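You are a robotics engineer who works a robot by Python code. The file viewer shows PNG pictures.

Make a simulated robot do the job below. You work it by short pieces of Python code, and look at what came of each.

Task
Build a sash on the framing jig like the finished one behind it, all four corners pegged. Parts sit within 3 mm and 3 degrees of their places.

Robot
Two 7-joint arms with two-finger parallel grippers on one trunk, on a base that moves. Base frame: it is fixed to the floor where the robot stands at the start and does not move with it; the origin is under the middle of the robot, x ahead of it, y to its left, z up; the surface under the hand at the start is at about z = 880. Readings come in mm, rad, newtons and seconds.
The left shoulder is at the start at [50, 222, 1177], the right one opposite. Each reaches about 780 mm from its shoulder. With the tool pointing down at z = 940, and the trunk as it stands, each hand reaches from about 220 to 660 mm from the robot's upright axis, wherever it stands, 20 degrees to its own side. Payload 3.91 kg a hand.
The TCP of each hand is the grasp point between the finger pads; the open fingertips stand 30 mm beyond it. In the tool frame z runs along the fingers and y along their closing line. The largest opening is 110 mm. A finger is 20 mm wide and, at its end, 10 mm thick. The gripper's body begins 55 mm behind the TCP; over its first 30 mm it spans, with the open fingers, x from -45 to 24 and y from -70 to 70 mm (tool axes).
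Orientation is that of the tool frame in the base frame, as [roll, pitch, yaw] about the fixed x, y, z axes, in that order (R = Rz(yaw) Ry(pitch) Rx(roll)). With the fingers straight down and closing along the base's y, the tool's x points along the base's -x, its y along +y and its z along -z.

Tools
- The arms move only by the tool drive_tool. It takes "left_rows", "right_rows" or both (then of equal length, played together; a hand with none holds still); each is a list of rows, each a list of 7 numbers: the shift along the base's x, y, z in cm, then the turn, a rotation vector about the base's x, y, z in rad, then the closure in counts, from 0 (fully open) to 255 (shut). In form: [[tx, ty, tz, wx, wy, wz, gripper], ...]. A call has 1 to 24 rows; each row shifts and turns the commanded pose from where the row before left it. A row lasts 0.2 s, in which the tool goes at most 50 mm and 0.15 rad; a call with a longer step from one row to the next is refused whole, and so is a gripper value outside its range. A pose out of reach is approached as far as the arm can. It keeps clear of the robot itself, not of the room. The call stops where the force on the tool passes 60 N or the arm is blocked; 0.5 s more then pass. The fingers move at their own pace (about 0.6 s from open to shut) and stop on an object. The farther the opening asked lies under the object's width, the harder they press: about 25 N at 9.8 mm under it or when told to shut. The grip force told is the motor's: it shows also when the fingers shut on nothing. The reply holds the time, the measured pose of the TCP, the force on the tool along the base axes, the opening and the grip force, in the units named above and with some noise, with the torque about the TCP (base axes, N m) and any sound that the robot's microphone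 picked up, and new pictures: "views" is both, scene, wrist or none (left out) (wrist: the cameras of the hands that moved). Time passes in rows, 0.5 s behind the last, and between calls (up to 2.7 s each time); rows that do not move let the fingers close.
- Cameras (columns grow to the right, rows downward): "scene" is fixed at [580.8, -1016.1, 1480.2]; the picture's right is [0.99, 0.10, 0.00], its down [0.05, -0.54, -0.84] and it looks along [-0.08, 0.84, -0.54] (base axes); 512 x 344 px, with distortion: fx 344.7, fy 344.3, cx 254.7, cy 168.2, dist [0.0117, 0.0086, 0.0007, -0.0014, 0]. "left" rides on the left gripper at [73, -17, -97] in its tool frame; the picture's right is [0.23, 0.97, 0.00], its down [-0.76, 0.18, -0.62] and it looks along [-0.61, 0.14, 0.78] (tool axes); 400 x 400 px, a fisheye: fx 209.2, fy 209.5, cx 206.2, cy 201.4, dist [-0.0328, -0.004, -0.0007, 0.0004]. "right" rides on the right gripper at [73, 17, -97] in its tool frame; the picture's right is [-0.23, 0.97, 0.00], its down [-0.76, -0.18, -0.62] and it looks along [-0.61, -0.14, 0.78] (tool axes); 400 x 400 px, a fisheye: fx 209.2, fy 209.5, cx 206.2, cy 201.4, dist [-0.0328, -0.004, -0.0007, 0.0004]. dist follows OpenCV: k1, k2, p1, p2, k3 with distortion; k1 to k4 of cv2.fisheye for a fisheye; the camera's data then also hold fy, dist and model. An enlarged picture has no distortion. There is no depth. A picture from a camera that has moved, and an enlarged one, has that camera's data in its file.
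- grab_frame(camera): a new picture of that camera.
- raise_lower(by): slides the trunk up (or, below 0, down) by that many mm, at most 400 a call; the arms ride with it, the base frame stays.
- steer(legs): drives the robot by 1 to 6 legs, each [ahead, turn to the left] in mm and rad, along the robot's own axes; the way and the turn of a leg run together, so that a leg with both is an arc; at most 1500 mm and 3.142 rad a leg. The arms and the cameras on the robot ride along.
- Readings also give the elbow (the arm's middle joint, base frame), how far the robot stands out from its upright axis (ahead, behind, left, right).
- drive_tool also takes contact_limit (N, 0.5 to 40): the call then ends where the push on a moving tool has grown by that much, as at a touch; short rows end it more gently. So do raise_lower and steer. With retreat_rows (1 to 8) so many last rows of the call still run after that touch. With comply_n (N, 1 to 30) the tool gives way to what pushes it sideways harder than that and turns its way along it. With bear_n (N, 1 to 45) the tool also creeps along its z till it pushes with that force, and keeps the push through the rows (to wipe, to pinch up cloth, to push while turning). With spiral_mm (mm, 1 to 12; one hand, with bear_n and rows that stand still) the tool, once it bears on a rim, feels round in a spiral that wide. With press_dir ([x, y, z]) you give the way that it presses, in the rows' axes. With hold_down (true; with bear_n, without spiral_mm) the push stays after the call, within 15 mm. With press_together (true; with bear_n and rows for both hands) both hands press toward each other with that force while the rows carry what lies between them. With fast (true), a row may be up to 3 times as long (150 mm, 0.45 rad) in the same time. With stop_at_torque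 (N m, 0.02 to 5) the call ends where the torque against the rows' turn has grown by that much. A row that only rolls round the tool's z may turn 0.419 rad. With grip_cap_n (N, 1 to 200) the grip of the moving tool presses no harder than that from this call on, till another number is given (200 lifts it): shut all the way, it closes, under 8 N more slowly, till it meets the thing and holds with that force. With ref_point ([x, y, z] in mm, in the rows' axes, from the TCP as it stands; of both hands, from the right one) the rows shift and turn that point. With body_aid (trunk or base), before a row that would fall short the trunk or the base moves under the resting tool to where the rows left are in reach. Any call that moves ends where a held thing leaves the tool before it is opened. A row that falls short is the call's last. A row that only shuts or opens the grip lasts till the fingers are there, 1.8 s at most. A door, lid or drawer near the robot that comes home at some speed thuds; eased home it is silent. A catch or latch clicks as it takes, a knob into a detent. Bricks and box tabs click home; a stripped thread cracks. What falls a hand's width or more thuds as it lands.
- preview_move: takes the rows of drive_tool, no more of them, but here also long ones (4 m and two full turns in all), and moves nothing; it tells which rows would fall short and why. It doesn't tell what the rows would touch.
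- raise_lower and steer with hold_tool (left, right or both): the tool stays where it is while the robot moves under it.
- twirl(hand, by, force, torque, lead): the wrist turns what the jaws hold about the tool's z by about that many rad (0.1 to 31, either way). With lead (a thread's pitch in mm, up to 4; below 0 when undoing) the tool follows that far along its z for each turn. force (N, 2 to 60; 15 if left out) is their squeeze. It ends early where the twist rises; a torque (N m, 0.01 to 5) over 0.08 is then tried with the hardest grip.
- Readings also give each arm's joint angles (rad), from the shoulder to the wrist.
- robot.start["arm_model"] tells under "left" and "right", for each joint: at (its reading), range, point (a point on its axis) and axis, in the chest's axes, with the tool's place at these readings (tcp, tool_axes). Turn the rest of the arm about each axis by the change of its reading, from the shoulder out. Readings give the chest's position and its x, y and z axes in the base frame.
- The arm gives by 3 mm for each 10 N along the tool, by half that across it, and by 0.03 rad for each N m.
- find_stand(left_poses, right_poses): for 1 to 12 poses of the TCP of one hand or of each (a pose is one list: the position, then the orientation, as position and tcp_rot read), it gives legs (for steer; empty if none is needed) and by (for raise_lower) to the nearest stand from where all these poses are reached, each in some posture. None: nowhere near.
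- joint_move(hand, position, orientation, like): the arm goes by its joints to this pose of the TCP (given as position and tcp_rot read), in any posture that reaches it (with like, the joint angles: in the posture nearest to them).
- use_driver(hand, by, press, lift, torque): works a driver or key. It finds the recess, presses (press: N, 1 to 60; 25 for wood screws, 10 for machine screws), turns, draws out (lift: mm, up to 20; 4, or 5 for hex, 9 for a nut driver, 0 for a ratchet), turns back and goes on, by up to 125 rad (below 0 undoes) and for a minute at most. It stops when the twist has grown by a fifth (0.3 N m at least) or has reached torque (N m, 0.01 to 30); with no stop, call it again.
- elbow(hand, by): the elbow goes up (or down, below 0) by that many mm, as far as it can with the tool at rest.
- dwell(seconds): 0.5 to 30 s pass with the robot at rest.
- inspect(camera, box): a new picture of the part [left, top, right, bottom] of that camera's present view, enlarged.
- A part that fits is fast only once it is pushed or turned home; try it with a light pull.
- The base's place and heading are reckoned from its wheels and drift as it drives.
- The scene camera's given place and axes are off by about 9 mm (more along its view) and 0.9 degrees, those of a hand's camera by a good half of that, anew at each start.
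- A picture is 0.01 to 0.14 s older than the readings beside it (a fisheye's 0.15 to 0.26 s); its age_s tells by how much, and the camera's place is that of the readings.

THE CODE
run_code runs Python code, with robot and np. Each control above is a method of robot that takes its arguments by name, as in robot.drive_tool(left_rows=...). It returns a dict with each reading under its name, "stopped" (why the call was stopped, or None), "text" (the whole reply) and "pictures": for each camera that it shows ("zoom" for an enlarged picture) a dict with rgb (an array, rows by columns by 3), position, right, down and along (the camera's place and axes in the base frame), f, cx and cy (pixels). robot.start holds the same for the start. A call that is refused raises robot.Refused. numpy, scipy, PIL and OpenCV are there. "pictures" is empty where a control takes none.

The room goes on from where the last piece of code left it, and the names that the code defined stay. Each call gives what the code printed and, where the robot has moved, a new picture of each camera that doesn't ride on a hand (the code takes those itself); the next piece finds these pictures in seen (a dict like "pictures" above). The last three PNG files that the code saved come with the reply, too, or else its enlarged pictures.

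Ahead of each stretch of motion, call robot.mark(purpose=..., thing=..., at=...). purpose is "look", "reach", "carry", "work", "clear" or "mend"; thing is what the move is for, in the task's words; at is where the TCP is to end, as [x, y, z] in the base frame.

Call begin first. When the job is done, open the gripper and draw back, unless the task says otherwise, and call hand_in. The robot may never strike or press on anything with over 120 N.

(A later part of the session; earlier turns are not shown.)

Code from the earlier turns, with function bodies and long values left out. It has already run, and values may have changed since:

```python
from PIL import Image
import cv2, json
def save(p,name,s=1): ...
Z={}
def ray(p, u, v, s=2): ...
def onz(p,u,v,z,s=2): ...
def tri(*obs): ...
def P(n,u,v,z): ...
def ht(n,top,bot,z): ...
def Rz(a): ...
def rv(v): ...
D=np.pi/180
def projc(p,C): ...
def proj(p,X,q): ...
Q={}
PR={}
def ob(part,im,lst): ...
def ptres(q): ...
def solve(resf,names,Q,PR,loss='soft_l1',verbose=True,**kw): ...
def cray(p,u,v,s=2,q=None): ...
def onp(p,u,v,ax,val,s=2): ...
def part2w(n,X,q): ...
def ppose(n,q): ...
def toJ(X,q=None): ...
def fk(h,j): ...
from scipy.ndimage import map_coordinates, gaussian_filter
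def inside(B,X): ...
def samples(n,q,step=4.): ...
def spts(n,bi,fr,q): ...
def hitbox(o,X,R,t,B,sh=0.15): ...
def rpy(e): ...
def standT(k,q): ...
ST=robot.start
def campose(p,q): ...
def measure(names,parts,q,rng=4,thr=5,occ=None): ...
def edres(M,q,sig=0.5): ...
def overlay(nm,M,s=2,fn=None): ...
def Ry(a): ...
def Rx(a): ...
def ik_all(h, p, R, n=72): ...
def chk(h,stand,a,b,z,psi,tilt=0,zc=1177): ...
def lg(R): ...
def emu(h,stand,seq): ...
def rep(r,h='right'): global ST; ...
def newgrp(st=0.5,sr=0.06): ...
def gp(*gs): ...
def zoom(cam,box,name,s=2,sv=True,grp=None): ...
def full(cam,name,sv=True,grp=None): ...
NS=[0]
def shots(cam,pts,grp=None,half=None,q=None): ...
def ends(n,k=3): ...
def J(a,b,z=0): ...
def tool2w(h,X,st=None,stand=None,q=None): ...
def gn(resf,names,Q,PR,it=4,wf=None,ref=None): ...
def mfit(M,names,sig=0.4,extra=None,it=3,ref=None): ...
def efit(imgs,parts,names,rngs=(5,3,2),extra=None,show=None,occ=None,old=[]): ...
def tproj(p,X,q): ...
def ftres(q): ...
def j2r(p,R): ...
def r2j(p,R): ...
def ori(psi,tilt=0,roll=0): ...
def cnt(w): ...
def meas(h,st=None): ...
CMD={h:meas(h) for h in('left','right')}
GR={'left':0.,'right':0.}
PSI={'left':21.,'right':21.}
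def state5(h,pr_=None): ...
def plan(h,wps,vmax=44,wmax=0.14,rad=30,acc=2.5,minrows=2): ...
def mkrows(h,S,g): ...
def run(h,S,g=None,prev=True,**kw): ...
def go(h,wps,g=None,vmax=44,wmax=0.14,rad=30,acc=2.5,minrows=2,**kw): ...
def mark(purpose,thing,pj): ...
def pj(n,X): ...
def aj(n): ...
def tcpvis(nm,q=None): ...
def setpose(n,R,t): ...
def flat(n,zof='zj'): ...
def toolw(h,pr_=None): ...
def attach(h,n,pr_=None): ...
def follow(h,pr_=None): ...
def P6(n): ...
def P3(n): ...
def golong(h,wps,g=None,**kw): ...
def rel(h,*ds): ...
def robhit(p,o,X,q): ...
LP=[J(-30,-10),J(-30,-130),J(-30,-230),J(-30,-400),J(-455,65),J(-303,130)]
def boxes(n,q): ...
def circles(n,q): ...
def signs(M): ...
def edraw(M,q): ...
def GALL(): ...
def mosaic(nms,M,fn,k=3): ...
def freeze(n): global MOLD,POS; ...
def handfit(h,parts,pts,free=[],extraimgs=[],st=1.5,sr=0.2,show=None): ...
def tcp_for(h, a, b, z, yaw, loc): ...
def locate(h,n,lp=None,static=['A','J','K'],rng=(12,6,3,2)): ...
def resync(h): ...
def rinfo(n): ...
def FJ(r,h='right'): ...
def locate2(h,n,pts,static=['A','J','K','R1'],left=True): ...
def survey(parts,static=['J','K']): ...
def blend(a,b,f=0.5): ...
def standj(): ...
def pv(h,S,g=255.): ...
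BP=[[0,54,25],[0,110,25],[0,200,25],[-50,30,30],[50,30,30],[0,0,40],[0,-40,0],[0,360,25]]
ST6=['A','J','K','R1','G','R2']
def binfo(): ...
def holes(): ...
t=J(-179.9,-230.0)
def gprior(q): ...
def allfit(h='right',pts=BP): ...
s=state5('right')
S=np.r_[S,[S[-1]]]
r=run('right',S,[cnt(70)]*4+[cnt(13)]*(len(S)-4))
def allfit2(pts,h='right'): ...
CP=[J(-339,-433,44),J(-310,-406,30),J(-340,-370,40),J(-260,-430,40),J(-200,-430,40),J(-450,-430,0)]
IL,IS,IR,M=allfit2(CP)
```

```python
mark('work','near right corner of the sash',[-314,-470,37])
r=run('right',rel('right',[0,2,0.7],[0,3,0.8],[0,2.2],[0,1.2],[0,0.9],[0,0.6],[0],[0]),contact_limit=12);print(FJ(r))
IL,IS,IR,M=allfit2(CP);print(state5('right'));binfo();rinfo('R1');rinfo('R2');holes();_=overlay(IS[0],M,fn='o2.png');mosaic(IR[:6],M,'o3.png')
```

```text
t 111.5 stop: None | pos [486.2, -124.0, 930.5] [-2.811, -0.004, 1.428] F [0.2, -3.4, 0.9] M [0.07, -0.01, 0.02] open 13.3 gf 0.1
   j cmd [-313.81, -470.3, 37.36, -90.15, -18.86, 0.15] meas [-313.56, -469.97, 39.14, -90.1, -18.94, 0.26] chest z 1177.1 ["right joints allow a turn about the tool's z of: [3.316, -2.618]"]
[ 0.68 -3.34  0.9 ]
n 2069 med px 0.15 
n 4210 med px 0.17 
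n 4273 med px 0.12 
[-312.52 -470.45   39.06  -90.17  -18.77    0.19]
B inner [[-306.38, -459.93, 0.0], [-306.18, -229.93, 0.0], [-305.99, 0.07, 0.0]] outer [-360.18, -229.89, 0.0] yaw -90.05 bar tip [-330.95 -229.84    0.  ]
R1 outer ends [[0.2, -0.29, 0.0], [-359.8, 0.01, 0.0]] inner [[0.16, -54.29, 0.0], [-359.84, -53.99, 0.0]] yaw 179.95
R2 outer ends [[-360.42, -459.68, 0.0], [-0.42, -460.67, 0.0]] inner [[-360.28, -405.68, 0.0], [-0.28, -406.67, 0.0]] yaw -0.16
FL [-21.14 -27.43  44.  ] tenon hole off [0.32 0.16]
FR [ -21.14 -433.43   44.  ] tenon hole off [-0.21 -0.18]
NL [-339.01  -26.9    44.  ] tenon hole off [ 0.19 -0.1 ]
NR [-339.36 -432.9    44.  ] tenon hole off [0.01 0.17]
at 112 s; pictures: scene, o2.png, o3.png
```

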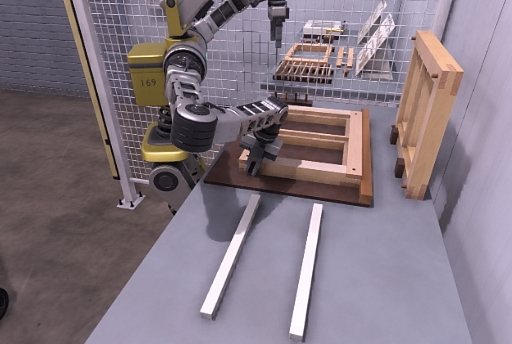

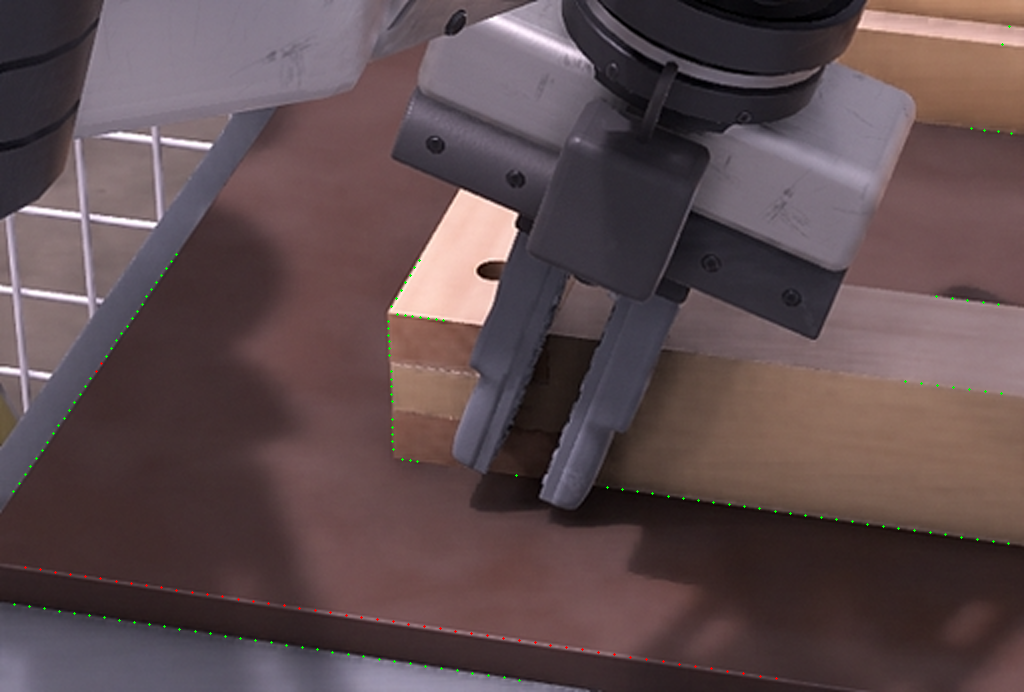

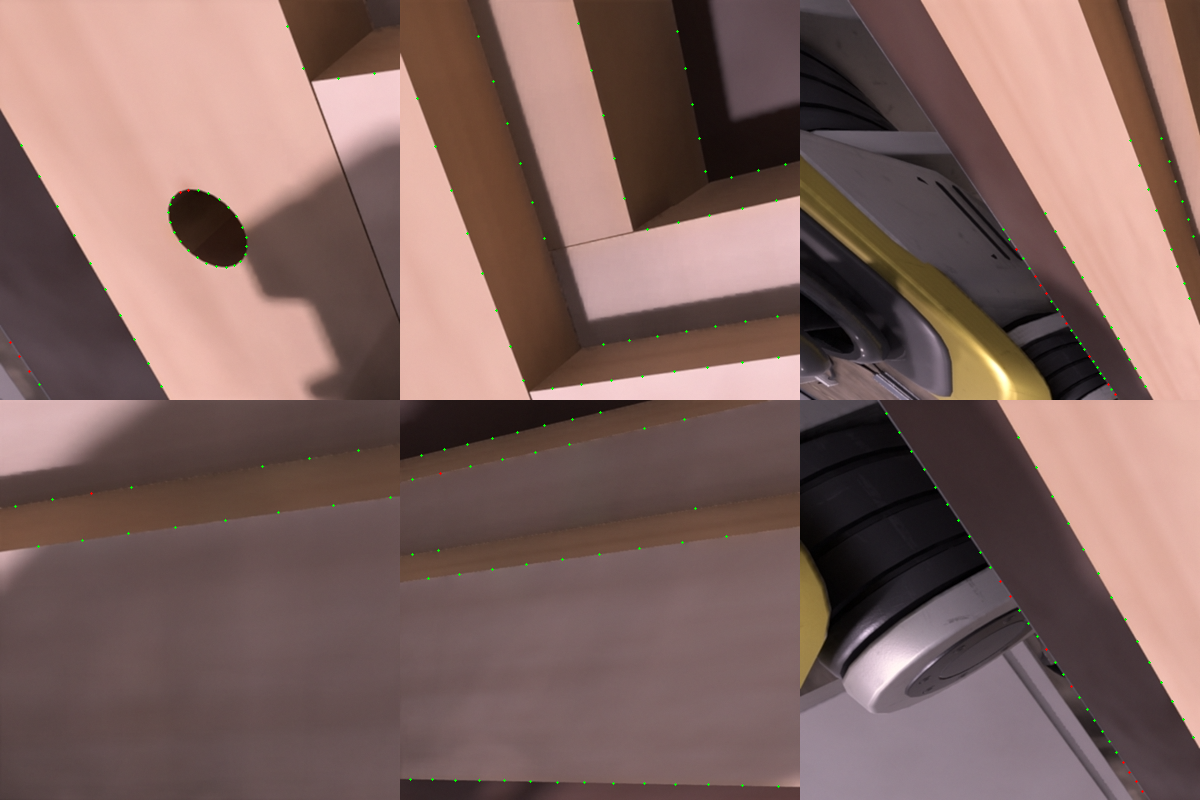

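```python
# peg model: top centre (x,y,z), lean (r,p), diameter pd, length pl
def pegaxis(n,q):
    ax=np.array([q[n+'_r']*D,q[n+'_p']*D,1.]);return np.array([q[n+'_x'],q[n+'_y'],q[n+'_z']]),ax/np.linalg.norm(ax)
def pegpts(n,kind,par,o,q):
    t,ax=pegaxis(n,q);R_=q['pd']/2;v=o-t;v=v-ax*(v@ax);dist=np.linalg.norm(v);v/=dist;s=np.cross(ax,v);c=R_/dist
    if kind=='side': return t-par[:,:1]*ax+R_*(c*v+par[:,1:]*np.sqrt(1-c*c)*s),np.tile(ax,(len(par),1))
    cs,sn=np.cos(par)[:,None],np.sin(par)[:,None]
    if kind=='top': return t+q['ptr']*(cs*v+sn*s),-sn*v+cs*s
    if kind=='tip': return t-q['pl']*ax+q['pbr']*(cs*v+sn*s),-sn*v+cs*s
def edge1(p,u,tv,rng,thr=4):
    if 'g' not in p: p['g']=gaussian_filter(p['rgb'].astype(float),(0.7,0.7,0))
    nv=np.stack([-tv[:,1],tv[:,0]],1);ss=np.arange(-rng-1,rng+1.01,0.25);prof=0
    for k in(-1,0,1):
        c=u[:,None,:]+ss[None,:,None]*nv[:,None,:]+k*tv[:,None,:]
        prof=prof+np.stack([map_coordinates(p['g'][...,ch],[c[...,1],c[...,0]],order=1) for ch in range(3)],-1)/3
    g=gaussian_filter(np.linalg.norm(prof[:,4:]-prof[:,:-4],axis=2),(0,1.5),mode='nearest');s2=ss[2:-2]
    pk=np.zeros_like(g,bool);pk[:,1:-1]=(g[:,1:-1]>=g[:,:-2])&(g[:,1:-1]>g[:,2:])
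    sc=np.where(pk,g*np.exp(-0.5*(s2/(0.7*rng))**2),0);j=sc.argmax(1);ii=np.arange(len(j));ok=(sc[ii,j]>0)&(g[ii,j]>thr)
    j=np.clip(j,1,len(s2)-2);a,b,c=g[ii,j-1],g[ii,j],g[ii,j+1];off=s2[j]+0.125*(a-c)/(a-2*b+c-1e-9)
    hh,ww=p['rgb'].shape[:2];ok&=(u.min(1)>rng+3)&(u[:,0]<ww-rng-3)&(u[:,1]<hh-rng-3)
    return ok,u+off[:,None]*nv,nv
def pegmeas(spec,rng):
    out=[]
    for nm,n,kind,par in spec:
        p=Z[nm];o,_=campose(p,Q);X,T_=pegpts(n,kind,par,o,Q);u=proj(p,X,Q);tv=proj(p,X+0.3*T_,Q)-u;tv/=np.linalg.norm(tv,axis=1)[:,None]
        ok,um,nv=edge1(p,u,tv,rng)
        if ok.any(): out.append((nm,n,kind,par[ok],um[ok],nv[ok]))
    return out
def pegraw(PM,q):
    out=[]
    for nm,n,kind,par,u,nv in PM:
        o,R=campose(Z[nm],q);out.append(((projc(Z[nm],(pegpts(n,kind,par,o,q)[0]-o)@R)-u)*nv).sum(1))
    return np.concatenate(out)
def pegfit(spec,names,rngs=(6,3,2),extra=None):
    for rg in rngs:
        PM=pegmeas(spec,rg);n=sum(len(m[3]) for m in PM);sig=max(0.4,rg/4)
        def wf(r):
            w=np.ones(len(r));w[:n]=0.5/sig/np.sqrt(1+(r[:n]/sig)**2);return w
        sd=gn((lambda q:pegraw(PM,q)) if extra is None else (lambda q:np.r_[pegraw(PM,q),extra(q)]),names,Q,PR,3,wf)
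    print('peg n',n,'med %.2f'%np.median(np.abs(pegraw(PM,Q))),'  '.join('%s=%.2f(%.2f)'%(k,Q[k],sd[k]) for k in names));return PM
def pegover(nm,PM,fn,s=2):
    im=cv2.resize(Z[nm]['rgb'],None,fx=s,fy=s,interpolation=cv2.INTER_CUBIC)
    for m in PM:
        if m[0]!=nm: continue
        uv=proj(Z[nm],pegpts(m[1],m[2],m[3],campose(Z[nm],Q)[0],Q)[0],Q)
        for a,e in zip(uv,pegraw([m],Q)): cv2.circle(im,tuple(np.round((a+.5)*s-.5).astype(int)),1,(0,255,0) if abs(e)<0.6 else (255,0,0),-1)
    Image.fromarray(im).save(fn)
def side(a,b,k=16): return np.array([[d,s] for d in np.linspace(a,b,k) for s in(-1,1)])
def P5(n): return [n+'_'+k for k in 'xyzrp']
Q.update(pd=10,ptr=4.6,pl=57,pbr=4);
for i in range(4):
    t=part2w('K',[-67.5+45*i,0,62],Q);n='P%d'%i;Q.update({n+'_x':t[0],n+'_y':t[1],n+'_z':t[2],n+'_r':0,n+'_p':0});PR[n+'_r']=(0,2);PR[n+'_p']=(0,2)
IK=shots('left',[pegaxis('P%d'%i,Q)[0] for i in(0,3)],Z[IL[0]]['grp'])
spec=[(nm,'P%d'%i,k,p_) for nm in IK+['pegs'] for i in range(4) for k,p_ in(('side',side(3,32)),('top',np.linspace(0,2*np.pi,20,endpoint=False)))]
PM=pegfit(spec,sum([P5('P%d'%i) for i in range(4)],[])+['pd','ptr'])
for i in range(4): print(toJ(pegaxis('P%d'%i,Q)[0]))
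pegover(IK[0],PM,'o1.png');pegover('pegs',PM,'o2.png')
```

```text
peg n 489 med 0.25 P0_x=522.19(0.12)  P0_y=469.13(0.19)  P0_z=941.17(0.25)  P0_r=-0.23(0.45)  P0_p=-0.70(0.91)  P1_x=566.45(0.11)  P1_y=461.85(0.15)  P1_z=941.27(0.23)  P1_r=-0.81(0.45)  P1_p=-0.39(0.69)  P2_x=610.95(0.14)  P2_y=455.15(0.14)  P2_z=941.10(0.23)  P2_r=-0.70(0.51)  P2_p=-0.39(0.54)  P3_x=655.42(0.17)  P3_y=448.04(0.17)  P3_z=941.10(0.22)  P3_r=-0.48(0.55)  P3_p=-0.02(0.56)  pd=9.54(0.07)  ptr=4.80(0.05)
[-368.41  129.05   49.8 ]
[-323.55  128.76   49.91]
[-278.56  129.08   49.74]
[-233.51  128.98   49.74]
at 112 s; pictures: o1.png, o2.png
```

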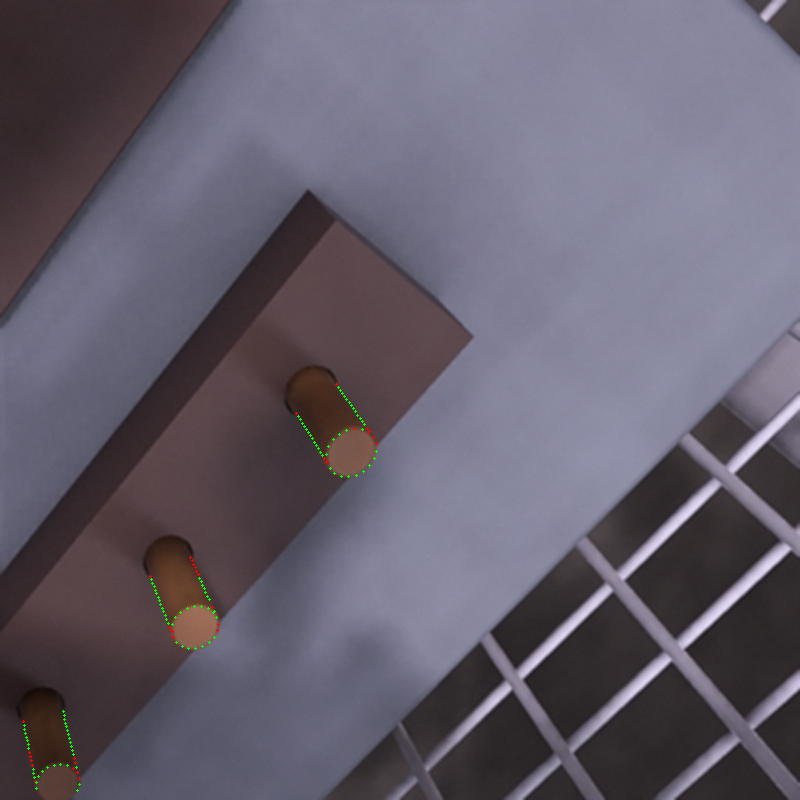

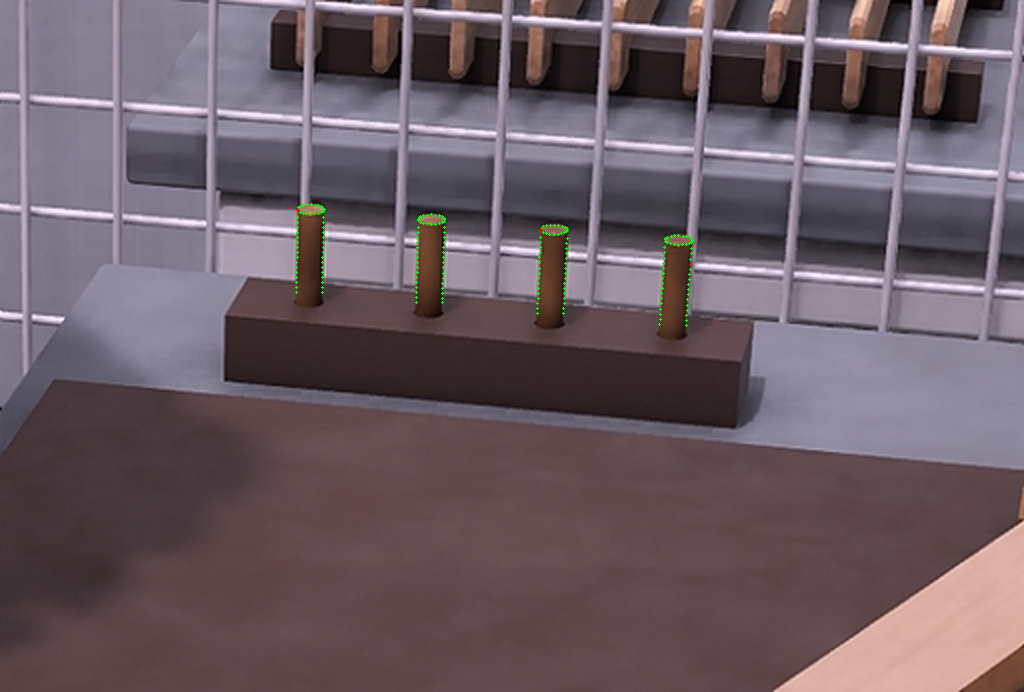

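```python
z=zoom('scene',[95,165,185,225],'post')
im=cv2.resize(z['rgb'],None,fx=2,fy=2,interpolation=cv2.INTER_CUBIC)
for b in(250,300,350,400):
    uv=(proj(z,[J(a,b,-Q['zj']) for a in(-1700,-1000)],Q)+.5)*2-.5;cv2.line(im,tuple(uv[0].astype(int)),tuple(uv[1].astype(int)),(255,0,0),1);cv2.putText(im,str(b),tuple((uv[0]*.3+uv[1]*.7).astype(int)),0,0.6,(255,255,0),1)
Image.fromarray(im).save('post.png')
print(r2j(np.array(ST['left_elbow']),np.eye(3))[0],state5('left',meas('left')))
_=full('left','L9')
```

```text
[-548.72  194.36  404.64] [-349.79    6.27  309.24   21.07    0.04    0.05]
at 112 s; pictures: post.png, L9.png
```

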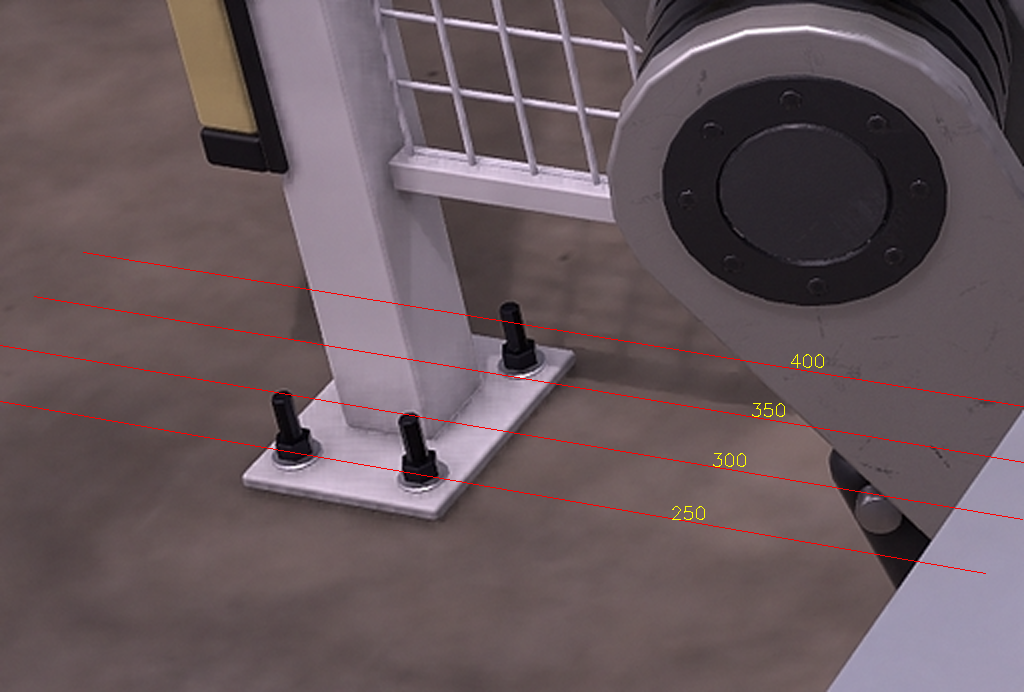

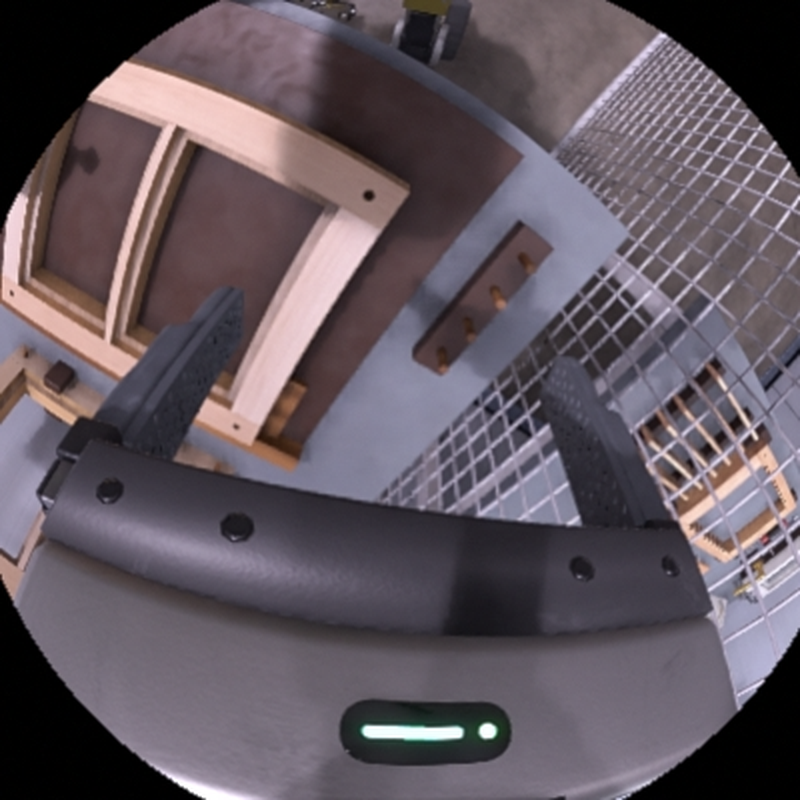

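```python
def plan(h,wps,vmax=44,wmax=0.14,rad=30,acc=2.5,minrows=2):
    W=[state5(h)]+[np.r_[w,[0]*(6-len(w))].astype(float) for w in wps]
    P=[W[0]]
    for i in range(1,len(W)-1):
        a,b,c=W[i-1:i+2];la=np.linalg.norm((b-a)[:3])+1e-9;lc=np.linalg.norm((c-b)[:3])+1e-9
        s=b+(a-b)*min(rad/la,0.5);e=b+(c-b)*min(rad/lc,0.5)
        P+=[(1-t)**2*s+2*t*(1-t)*b+t*t*e for t in np.linspace(0,1,9)]
    P=np.array(P+[W[-1]]);P=P[np.r_[True,np.linalg.norm(np.diff(P,axis=0),axis=1)>1e-6]];d=np.diff(P,axis=0);l=np.linalg.norm(d[:,:3],axis=1);e=d[:,:3]/(l[:,None]+1e-9)
    du=np.maximum(l/vmax,np.linalg.norm(d[:,3:],axis=1)*D/wmax)+1e-9
    if len(d)>2:
        ang=np.arccos(np.clip((e[1:]*e[:-1]).sum(1),-1,1));du[1:-1]=np.maximum(du[1:-1],(ang[1:]+ang[:-1])/2/0.7)
    u=np.r_[0,np.cumsum(du)];n=minrows
    while True:
        k=np.arange(n)+1.;v=np.minimum(1,np.minimum(k,n+1-k)/(acc+.5))
        if v.sum()>=u[-1]: break
        n+=1
    us=np.cumsum(v)/v.sum()*u[-1]
    return np.stack([np.interp(us,u,P[:,i]) for i in range(6)],1)
def run2(SL,gL,SR,gR):
    n=max(len(SL),len(SR));SL=np.r_[SL,np.tile(SL[-1],(n-len(SL),1))];SR=np.r_[SR,np.tile(SR[-1],(n-len(SR),1))]
    rl,el=mkrows('left',SL,gL);rr_,er=mkrows('right',SR,gR)
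    t=robot.preview_move(left_rows=rl,right_rows=rr_)['text']
    if 'every row is in reach' not in t: print(t);raise Exception('short')
    r=robot.drive_tool(left_rows=rl,right_rows=rr_)
    for h,S,e,g in(('left',SL,el,gL),('right',SR,er,gR)):
        rep(r,h);GR[h]=g;PSI[h]=S[-1][3];CMD[h]=e if r['stopped'] is None else meas(h);print('   j',state5(h,meas(h)),'elbow',r2j(np.array(r[h+'_elbow']),np.eye(3))[0])
    return r
def elb(h='left'): return r2j(np.array(ST[h+'_elbow']),np.eye(3))[0]
CMD['left']=tcpvis(IL[0]);g=toJ(pegaxis('P3',Q)[0]);s=state5('right')
mark('reach','peg for the near left corner',g+[0,0,19])
SL=plan('left',[[-240,70,190,21],[g[0],g[1],125,21],[g[0],g[1],96,21]],rad=40,acc=3,vmax=36);SL=np.r_[SL,[SL[-1]]*2]
SR=plan('right',[[s[0]+4,s[1]-16,s[2]+10,-90,-19],[-270,-490,150,-65,-14],[-154,-471,340,21,0]],rad=30,acc=2,wmax=0.145)
print(len(SL),len(SR))
r=run2(SL,cnt(30),SR,GR['right'])
def pegview(n,rngs=(14,6,3,2),lo=3,hi=30):
    g_=newgrp(1.5,0.2);t,_=pegaxis(n,Q)
    I=shots('left',[t-[0,0,18]]+[part2w('K',[x,0,26],Q) for x in(-90,-30,30,90)]+[J(a,b,z) for a in(-330,-250,-180) for b,z in((68,0),(-10,40))],g_);ff='l%d_f'%NS[0]
    efit([ff],ST6+['B'],gp(g_),(5,3),show=[]);M=efit(I,ST6+['B'],gp(g_),(10,5,3,2),show=[])
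    top=np.linspace(0,2*np.pi,24,endpoint=False)
    spec=[(nm,n,k,p_) for nm in [I[0],'pegs'] for k,p_ in(('side',side(lo,hi)),('top',top))]
    PM=pegfit(spec,P5(n),rngs);pegover(I[0],PM,'o1.png');mosaic(I[:6],M,'o2.png')
    print('vis',state5('left',tcpvis(ff)),'peg',toJ(pegaxis(n,Q)[0]));return ff
ff=pegview('P3')
```

```text
13 17
t 115.4 stop: None | pos [650.9, 460.1, 986.9] [3.141, -0.001, -2.913] F [0.0, 0.3, 0.1] M [0.01, -0.01, -0.02] open 29.8 gf 0.1
   j [-232.64  131.49   95.54   21.18   -0.07    0.01] elbow [-512.64  202.72  307.34]
t 115.4 stop: None | pos [644.0, -146.5, 1233.4] [-3.14, 0.001, -2.912] F [0.0, -0.4, -0.4] M [0.01, 0.0, -0.01] open 13.3 gf 0.0
   j [-154.17 -470.06  342.04   21.24    0.09   -0.06] elbow [-319.2  -669.24  405.14]
n 506 med px 0.16 
n 530 med px 0.21 
peg n 107 med 0.22 P3_x=655.36(0.10)  P3_y=447.79(0.06)  P3_z=941.24(0.19)  P3_r=-0.59(0.45)  P3_p=-0.11(0.24)
vis [-233.76  129.91   96.55   21.16   -0.02    0.01] peg [-233.54  128.73   49.88]
at 115 s; pictures: scene, o1.png, o2.png
```

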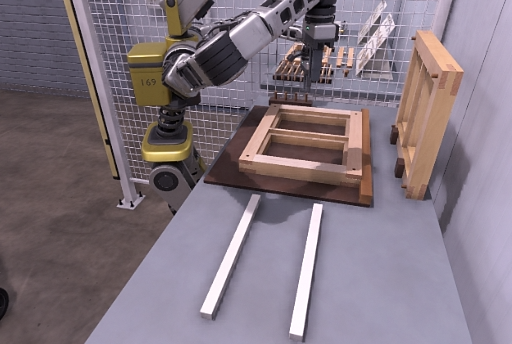

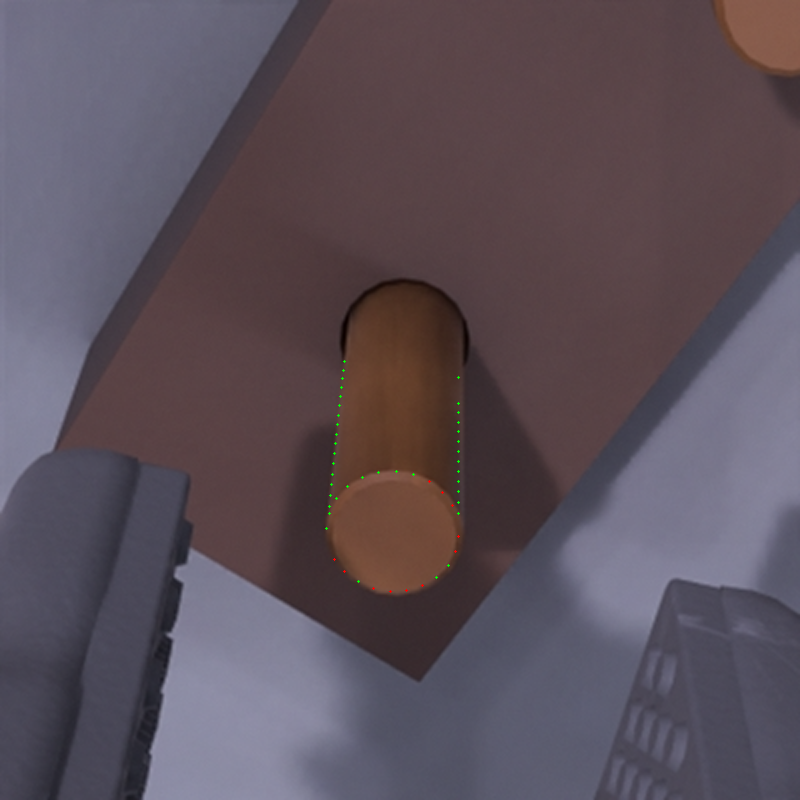

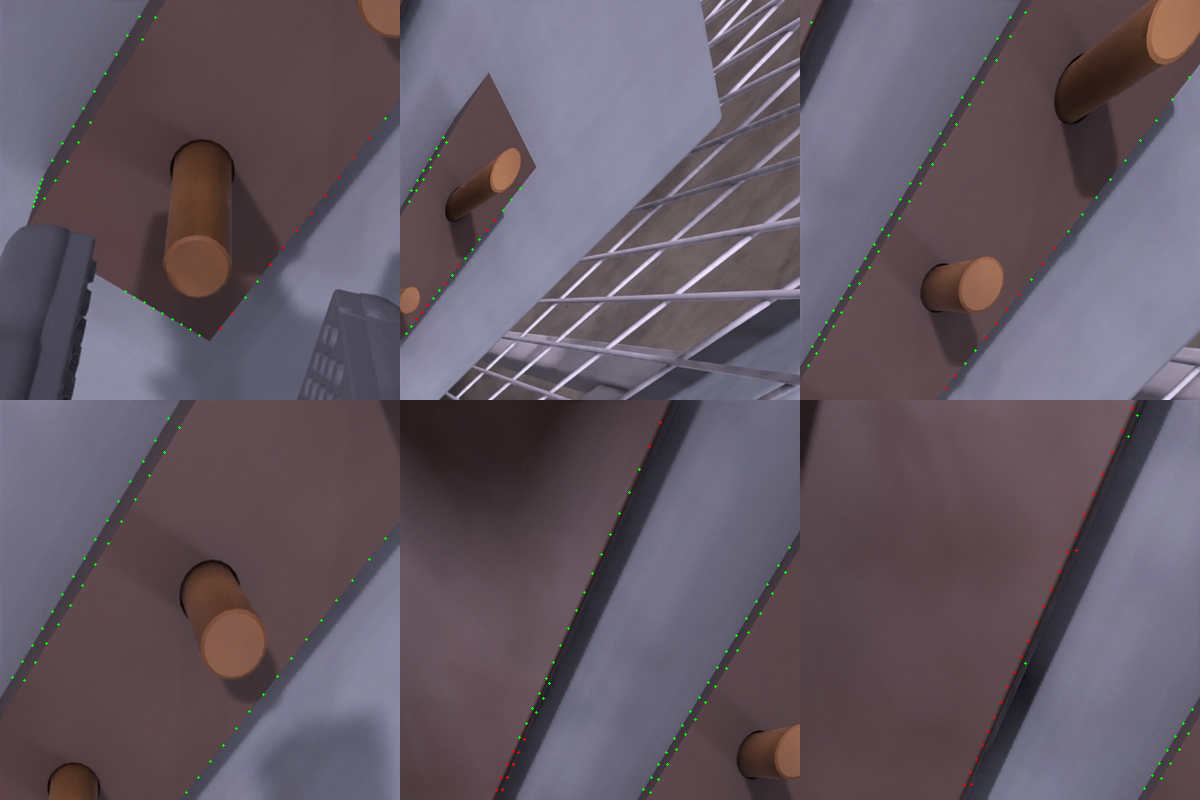

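```python
Q['pd']=10;Q['ptr']=4.9
def grab_peg(n,ff,psi,tilt=0,depth=11):
    CMD['left']=tcpvis(ff);g=toJ(pegaxis(n,Q)[0]);R=ori(psi,tilt)
    t=g-[0,0,depth]-30*R[:,2]
    S=plan('left',[[t[0],t[1],t[2]+14,psi,tilt],[*t,psi,tilt]],vmax=12,acc=1.5,rad=3);r=run('left',np.r_[S,[S[-1]]*2],contact_limit=8)
    print('want',t);return t
t=grab_peg('P3',ff,21)
ff=pegview('P3')
```

```text
t 117.0 stop: None | pos [650.5, 456.7, 961.7] [3.141, -0.001, -2.913] F [-0.2, 0.4, -0.2] M [0.02, -0.01, 0.01] open 29.8 gf 0.2
   j cmd [-233.54, 128.73, 68.88, 21.0, 0.0, 0.0] meas [-232.56, 128.06, 70.34, 21.18, -0.07, 0.01] chest z 1179.0 ["left joints allow a turn about the tool's z of: [0.524, -5.411]"]
want [-233.54  128.73   68.88]
n 376 med px 0.12 
n 375 med px 0.21 
peg n 111 med 0.22 P3_x=655.38(0.10)  P3_y=447.87(0.06)  P3_z=941.26(0.17)  P3_r=-0.57(0.41)  P3_p=-0.46(0.22)
vis [-233.15  127.79   69.53   21.17   -0.12    0.1 ] peg [-233.53  128.81   49.9 ]
at 117 s; pictures: scene, o1.png, o2.png
```

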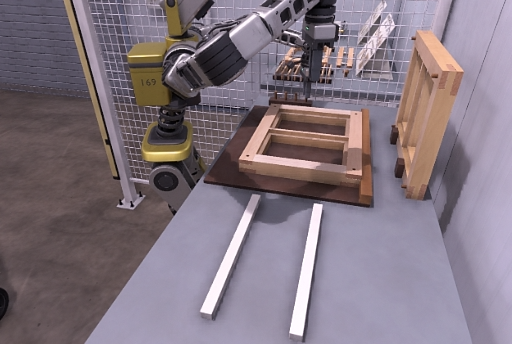

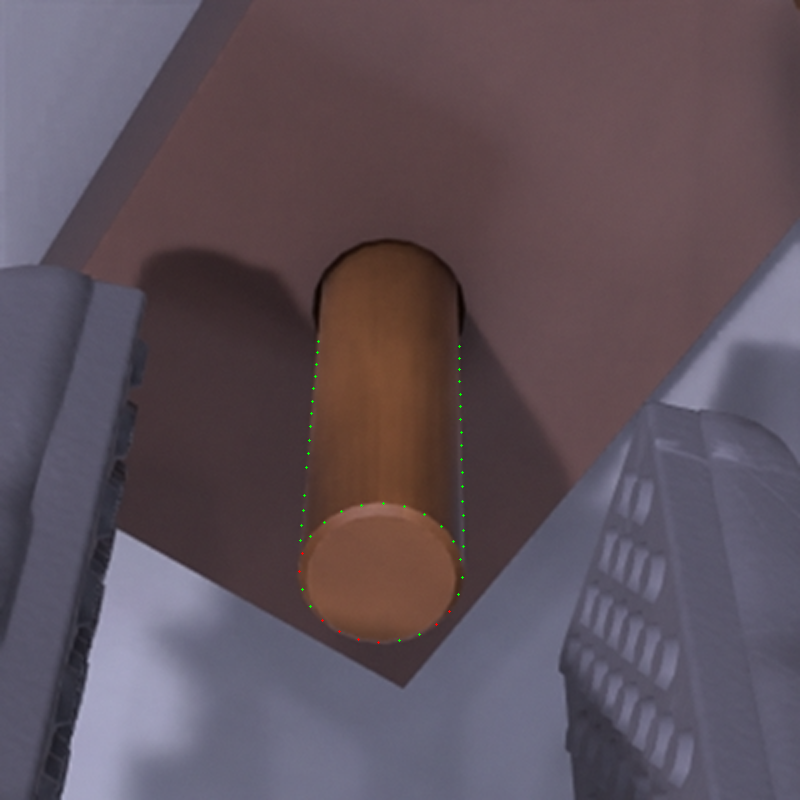

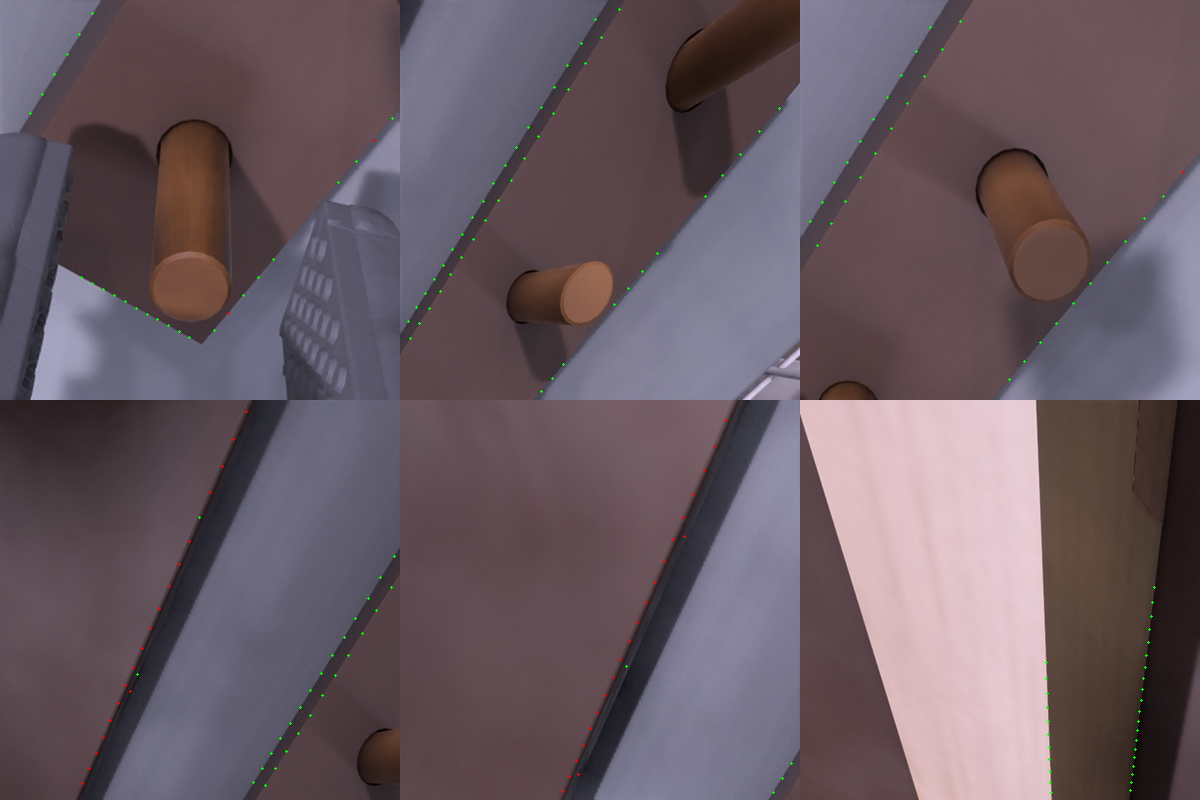

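```python
def close_lift(n,ff,t,psi,tilt=0):
    CMD['left']=tcpvis(ff);e=np.r_[t,psi,tilt,0];s=state5('left');e=s+0.8*(e-s)
    r=run('left',[e,e],[cnt(18),255.]);assert 7<r['left_opening']<11.5
    tp,ax=pegaxis(n,Q);Rt,tt=toolw('left');PH['t']=Rt.T@(tp-tt);PH['t'][1]=0;PH['ax']=Rt.T@np.array([0,0,1.]);PH['n']=n
    return e
PH={}
e=close_lift('P3',ff,t,21)
HO=holes();h_=HO['NL'];mark('carry','peg to the near left corner',h_+[0,0,32])
r=run('left',rel('left',[0,0,4],[0,0,8],[0,0,11],[0,0,13]))
assert r['stopped'] is None
S=plan('left',[[e[0],e[1],140,21],[-265,25,140,21],[h_[0],h_[1],133,21]],rad=35,acc=3,vmax=34);r=run('left',np.r_[S,[S[-1]]*2]);print(elb())
def pegfollow(pr_):
    Rt,tt=toolw('left',pr_);t=Rt@PH['t']+tt;ax=Rt@PH['ax'];n=PH['n']
    Q.update({n+'_x':t[0],n+'_y':t[1],n+'_z':t[2],n+'_r':ax[0]/ax[2]/D,n+'_p':ax[1]/ax[2]/D})
def holeview(hn):
    g_=newgrp(1.5,0.2);h_=HO[hn];sa=1 if hn[0]=='N' else -1;sb=1 if hn[1]=='R' else -1
    I=shots('left',[J(*(h_+[0,0,6]))]+[J(*(h_+d)) for d in([sa*33,sb*27,-15],[-sa*21,-sb*27,0],[-sa*21,sb*40,0],[sa*40,-sb*27,0],[0,sb*110,0],[sa*90,0,0],[sa*20,sb*200,0])],g_);ff='l%d_f'%NS[0]
    efit([ff],ST6+['B'],gp(g_),(5,3),show=[]);M=efit(I,['A','B','R1','R2','G'],gp(g_),(10,5,3,2),show=[])
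    pegfollow(tcpvis(ff));IS=shots('scene',[J(*(h_+[0,0,30]))])
    print('vis',state5('left',tcpvis(ff)));return I,IS,ff,M
I,IS,ff,M=holeview('NL');overlay(I[0],M,fn='o1.png');mosaic(I[:6],M,'o2.png');save(Z[IS[0]],'o3.png',2)
```

```text
t 117.7 stop: None | pos [651.4, 457.5, 959.9] [-3.141, -0.003, -2.923] F [-0.4, 0.5, -0.4] M [0.01, 0.01, 0.0] open 8.5 gf 24.9
   j cmd [-233.46, 128.54, 69.01, 21.03, -0.02, 0.02] meas [-231.78, 128.98, 68.54, 20.61, -0.15, -0.09] chest z 1179.0 ["left joints allow a turn about the tool's z of: [0.524, -5.411]"]
FL [-21.14 -27.43  44.  ] tenon hole off [0.32 0.16]
FR [ -21.14 -433.43   44.  ] tenon hole off [-0.21 -0.18]
NL [-339.01  -26.9    44.  ] tenon hole off [ 0.19 -0.1 ]
NR [-339.36 -432.9    44.  ] tenon hole off [0.01 0.17]
t 118.9 stop: None | pos [651.5, 456.2, 996.3] [-3.139, -0.003, -2.924] F [-0.1, 0.0, 0.5] M [-0.01, 0.0, 0.0] open 8.6 gf 25.5
   j cmd [-233.46, 128.54, 105.01, 21.03, -0.02, 0.02] meas [-231.5, 127.71, 104.94, 20.55, -0.11, -0.2] chest z 1179.0 ["left joints allow a turn about the tool's z of: [0.524, -5.411]"]
t 121.6 stop: None | pos [523.2, 320.1, 1022.7] [-3.141, -0.003, -2.923] F [0.2, 0.5, 0.1] M [0.02, 0.0, -0.03] open 8.6 gf 25.2
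   j cmd [-339.01, -26.9, 133.0, 21.0, 0.0, 0.0] meas [-339.38, -25.08, 131.34, 20.61, -0.15, -0.09] chest z 1176.4 ["left joints allow a turn about the tool's z of: [1.047, -4.887]"]
[-517.45  199.61  332.74]
n 857 med px 0.12 
n 607 med px 0.12 
vis [-338.84  -26.11  131.85   20.68   -0.08    0.02]
at 122 s; pictures: scene, o1.png, o2.png, o3.png
```

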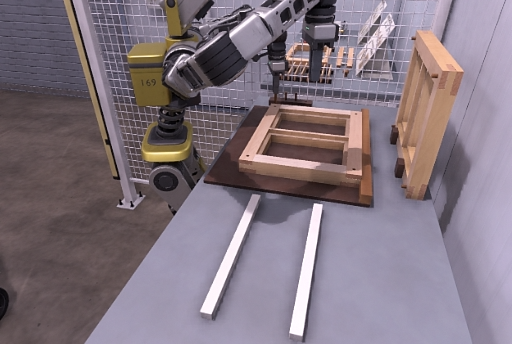

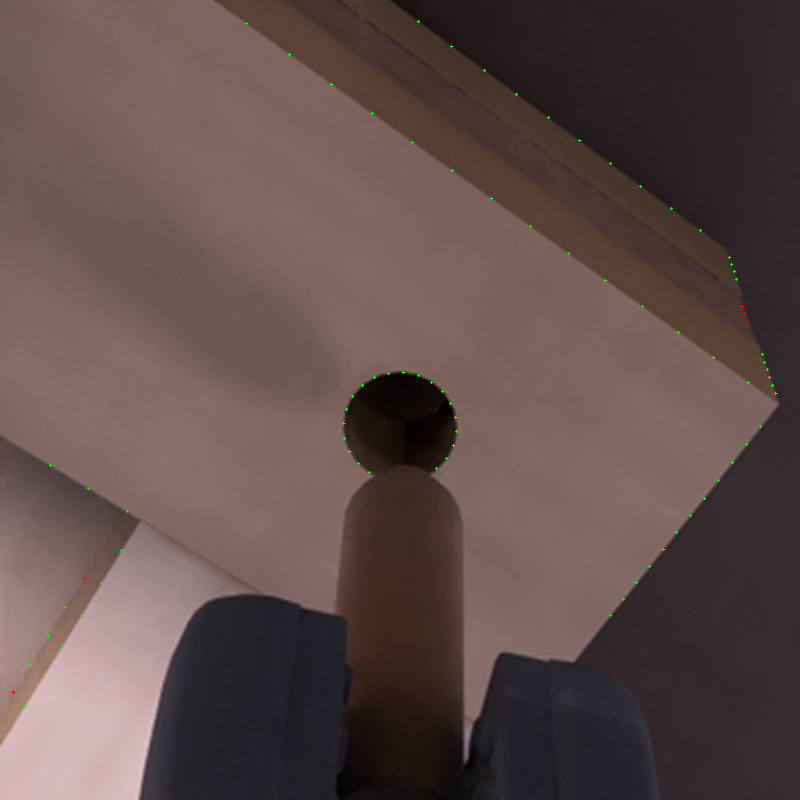

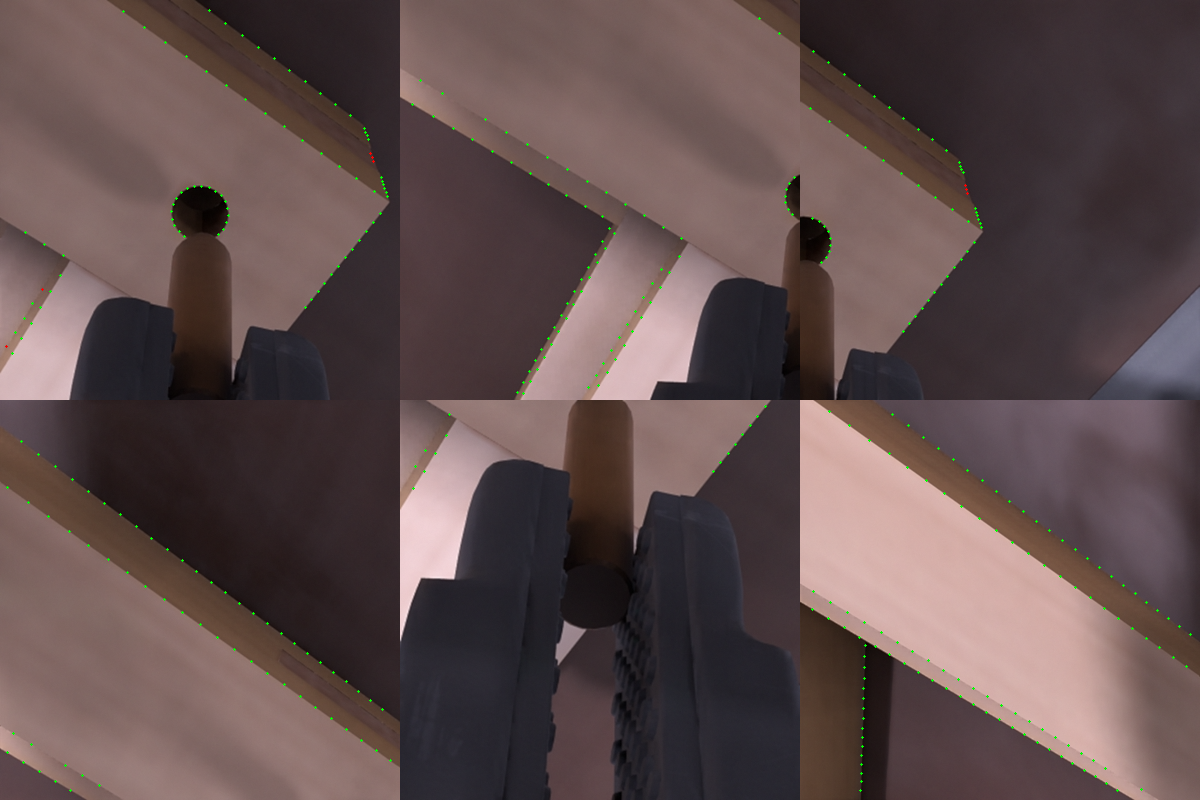

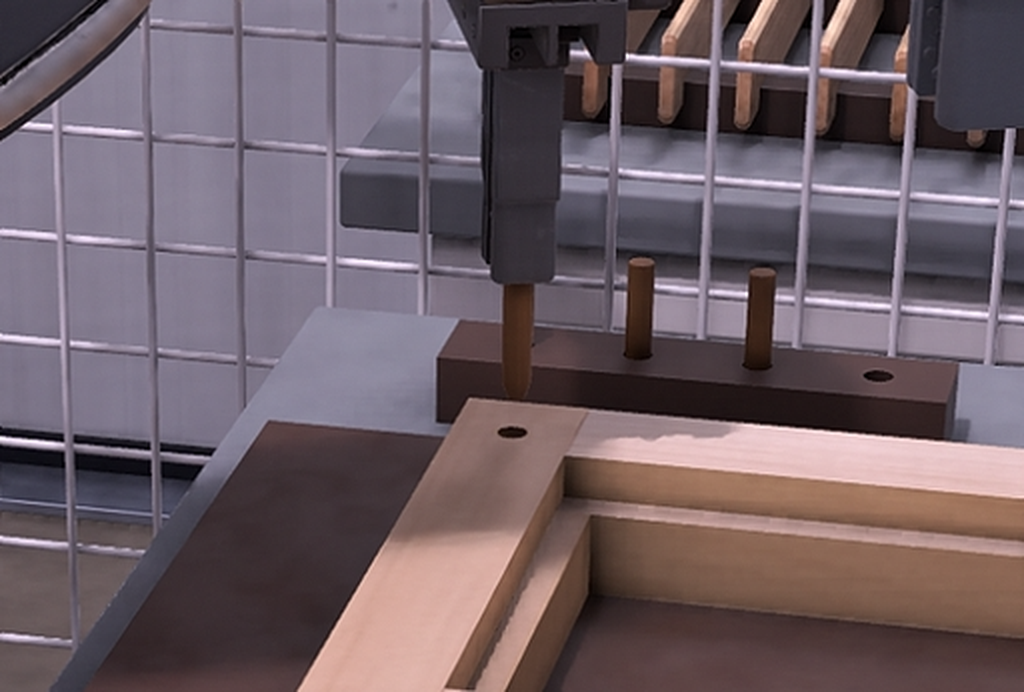

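```python
Q['pbr']=3.5;PR['pbr']=(3.5,0.5);PR['pl']=(57,1.5)
def peginhand(I,IS,ff,free=[],fn='o1.png'):
    n=PH['n'];t,ax=pegaxis(n,Q);nm=shots('left',[t-22*ax],Z[ff]['grp'])[0];t0=t.copy();a0=ax.copy();Rt,_=toolw('left',tcpvis(ff))
    spec=[(nm,n,'side',side(22,46,14)),(nm,n,'top',np.linspace(np.pi-0.9,np.pi+0.9,12)),(nm,n,'tip',np.linspace(-0.5,0.5,8))]+[(s_,n,'side',side(18,46,14)) for s_ in IS]+[(s_,n,'tip',np.linspace(-0.9,0.9,6)) for s_ in IS]
    def pri(q):
        t,ax=pegaxis(n,q);return np.r_[(t-t0)@Rt/[1.2,0.5,0.5],((ax-a0)@Rt)[1]/(0.6*D)]
    PM=pegfit(spec,P5(n)+free,(10,5,3,2),pri);pegover(nm,PM,fn)
    t,ax=pegaxis(n,Q);Rt,tt=toolw('left',tcpvis(ff));PH['t']=Rt.T@(t-tt);PH['ax']=Rt.T@ax
    print('in hand',PH['t'],PH['ax']*100,'top',toJ(t),'tip',toJ(t-Q['pl']*ax));return PM
PM=peginhand(I,IS,ff,['pl','pbr','pd']);pegover(IS[0],PM,'o2.png');print(HO['NL'])
M=efit(I[:1],['B'],['hd'],(3,2))
```

```text
peg n 74 med 0.21 P3_x=527.04(0.26)  P3_y=311.07(0.15)  P3_z=1003.82(0.38)  P3_r=-1.30(0.45)  P3_p=-0.78(0.24)  pl=56.90(0.53)  pbr=3.14(0.31)  pd=10.01(0.07)
in hand [ 0.18 -0.17 19.4 ] [  2.63  -0.8  -99.96] top [-338.98  -26.32  112.46] tip [-337.82  -25.36   55.58]
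[-339.01  -26.9    44.  ]
n 69 med px 0.06 hd=10.27(0.07)
at 122 s; pictures: o1.png, o2.png
```

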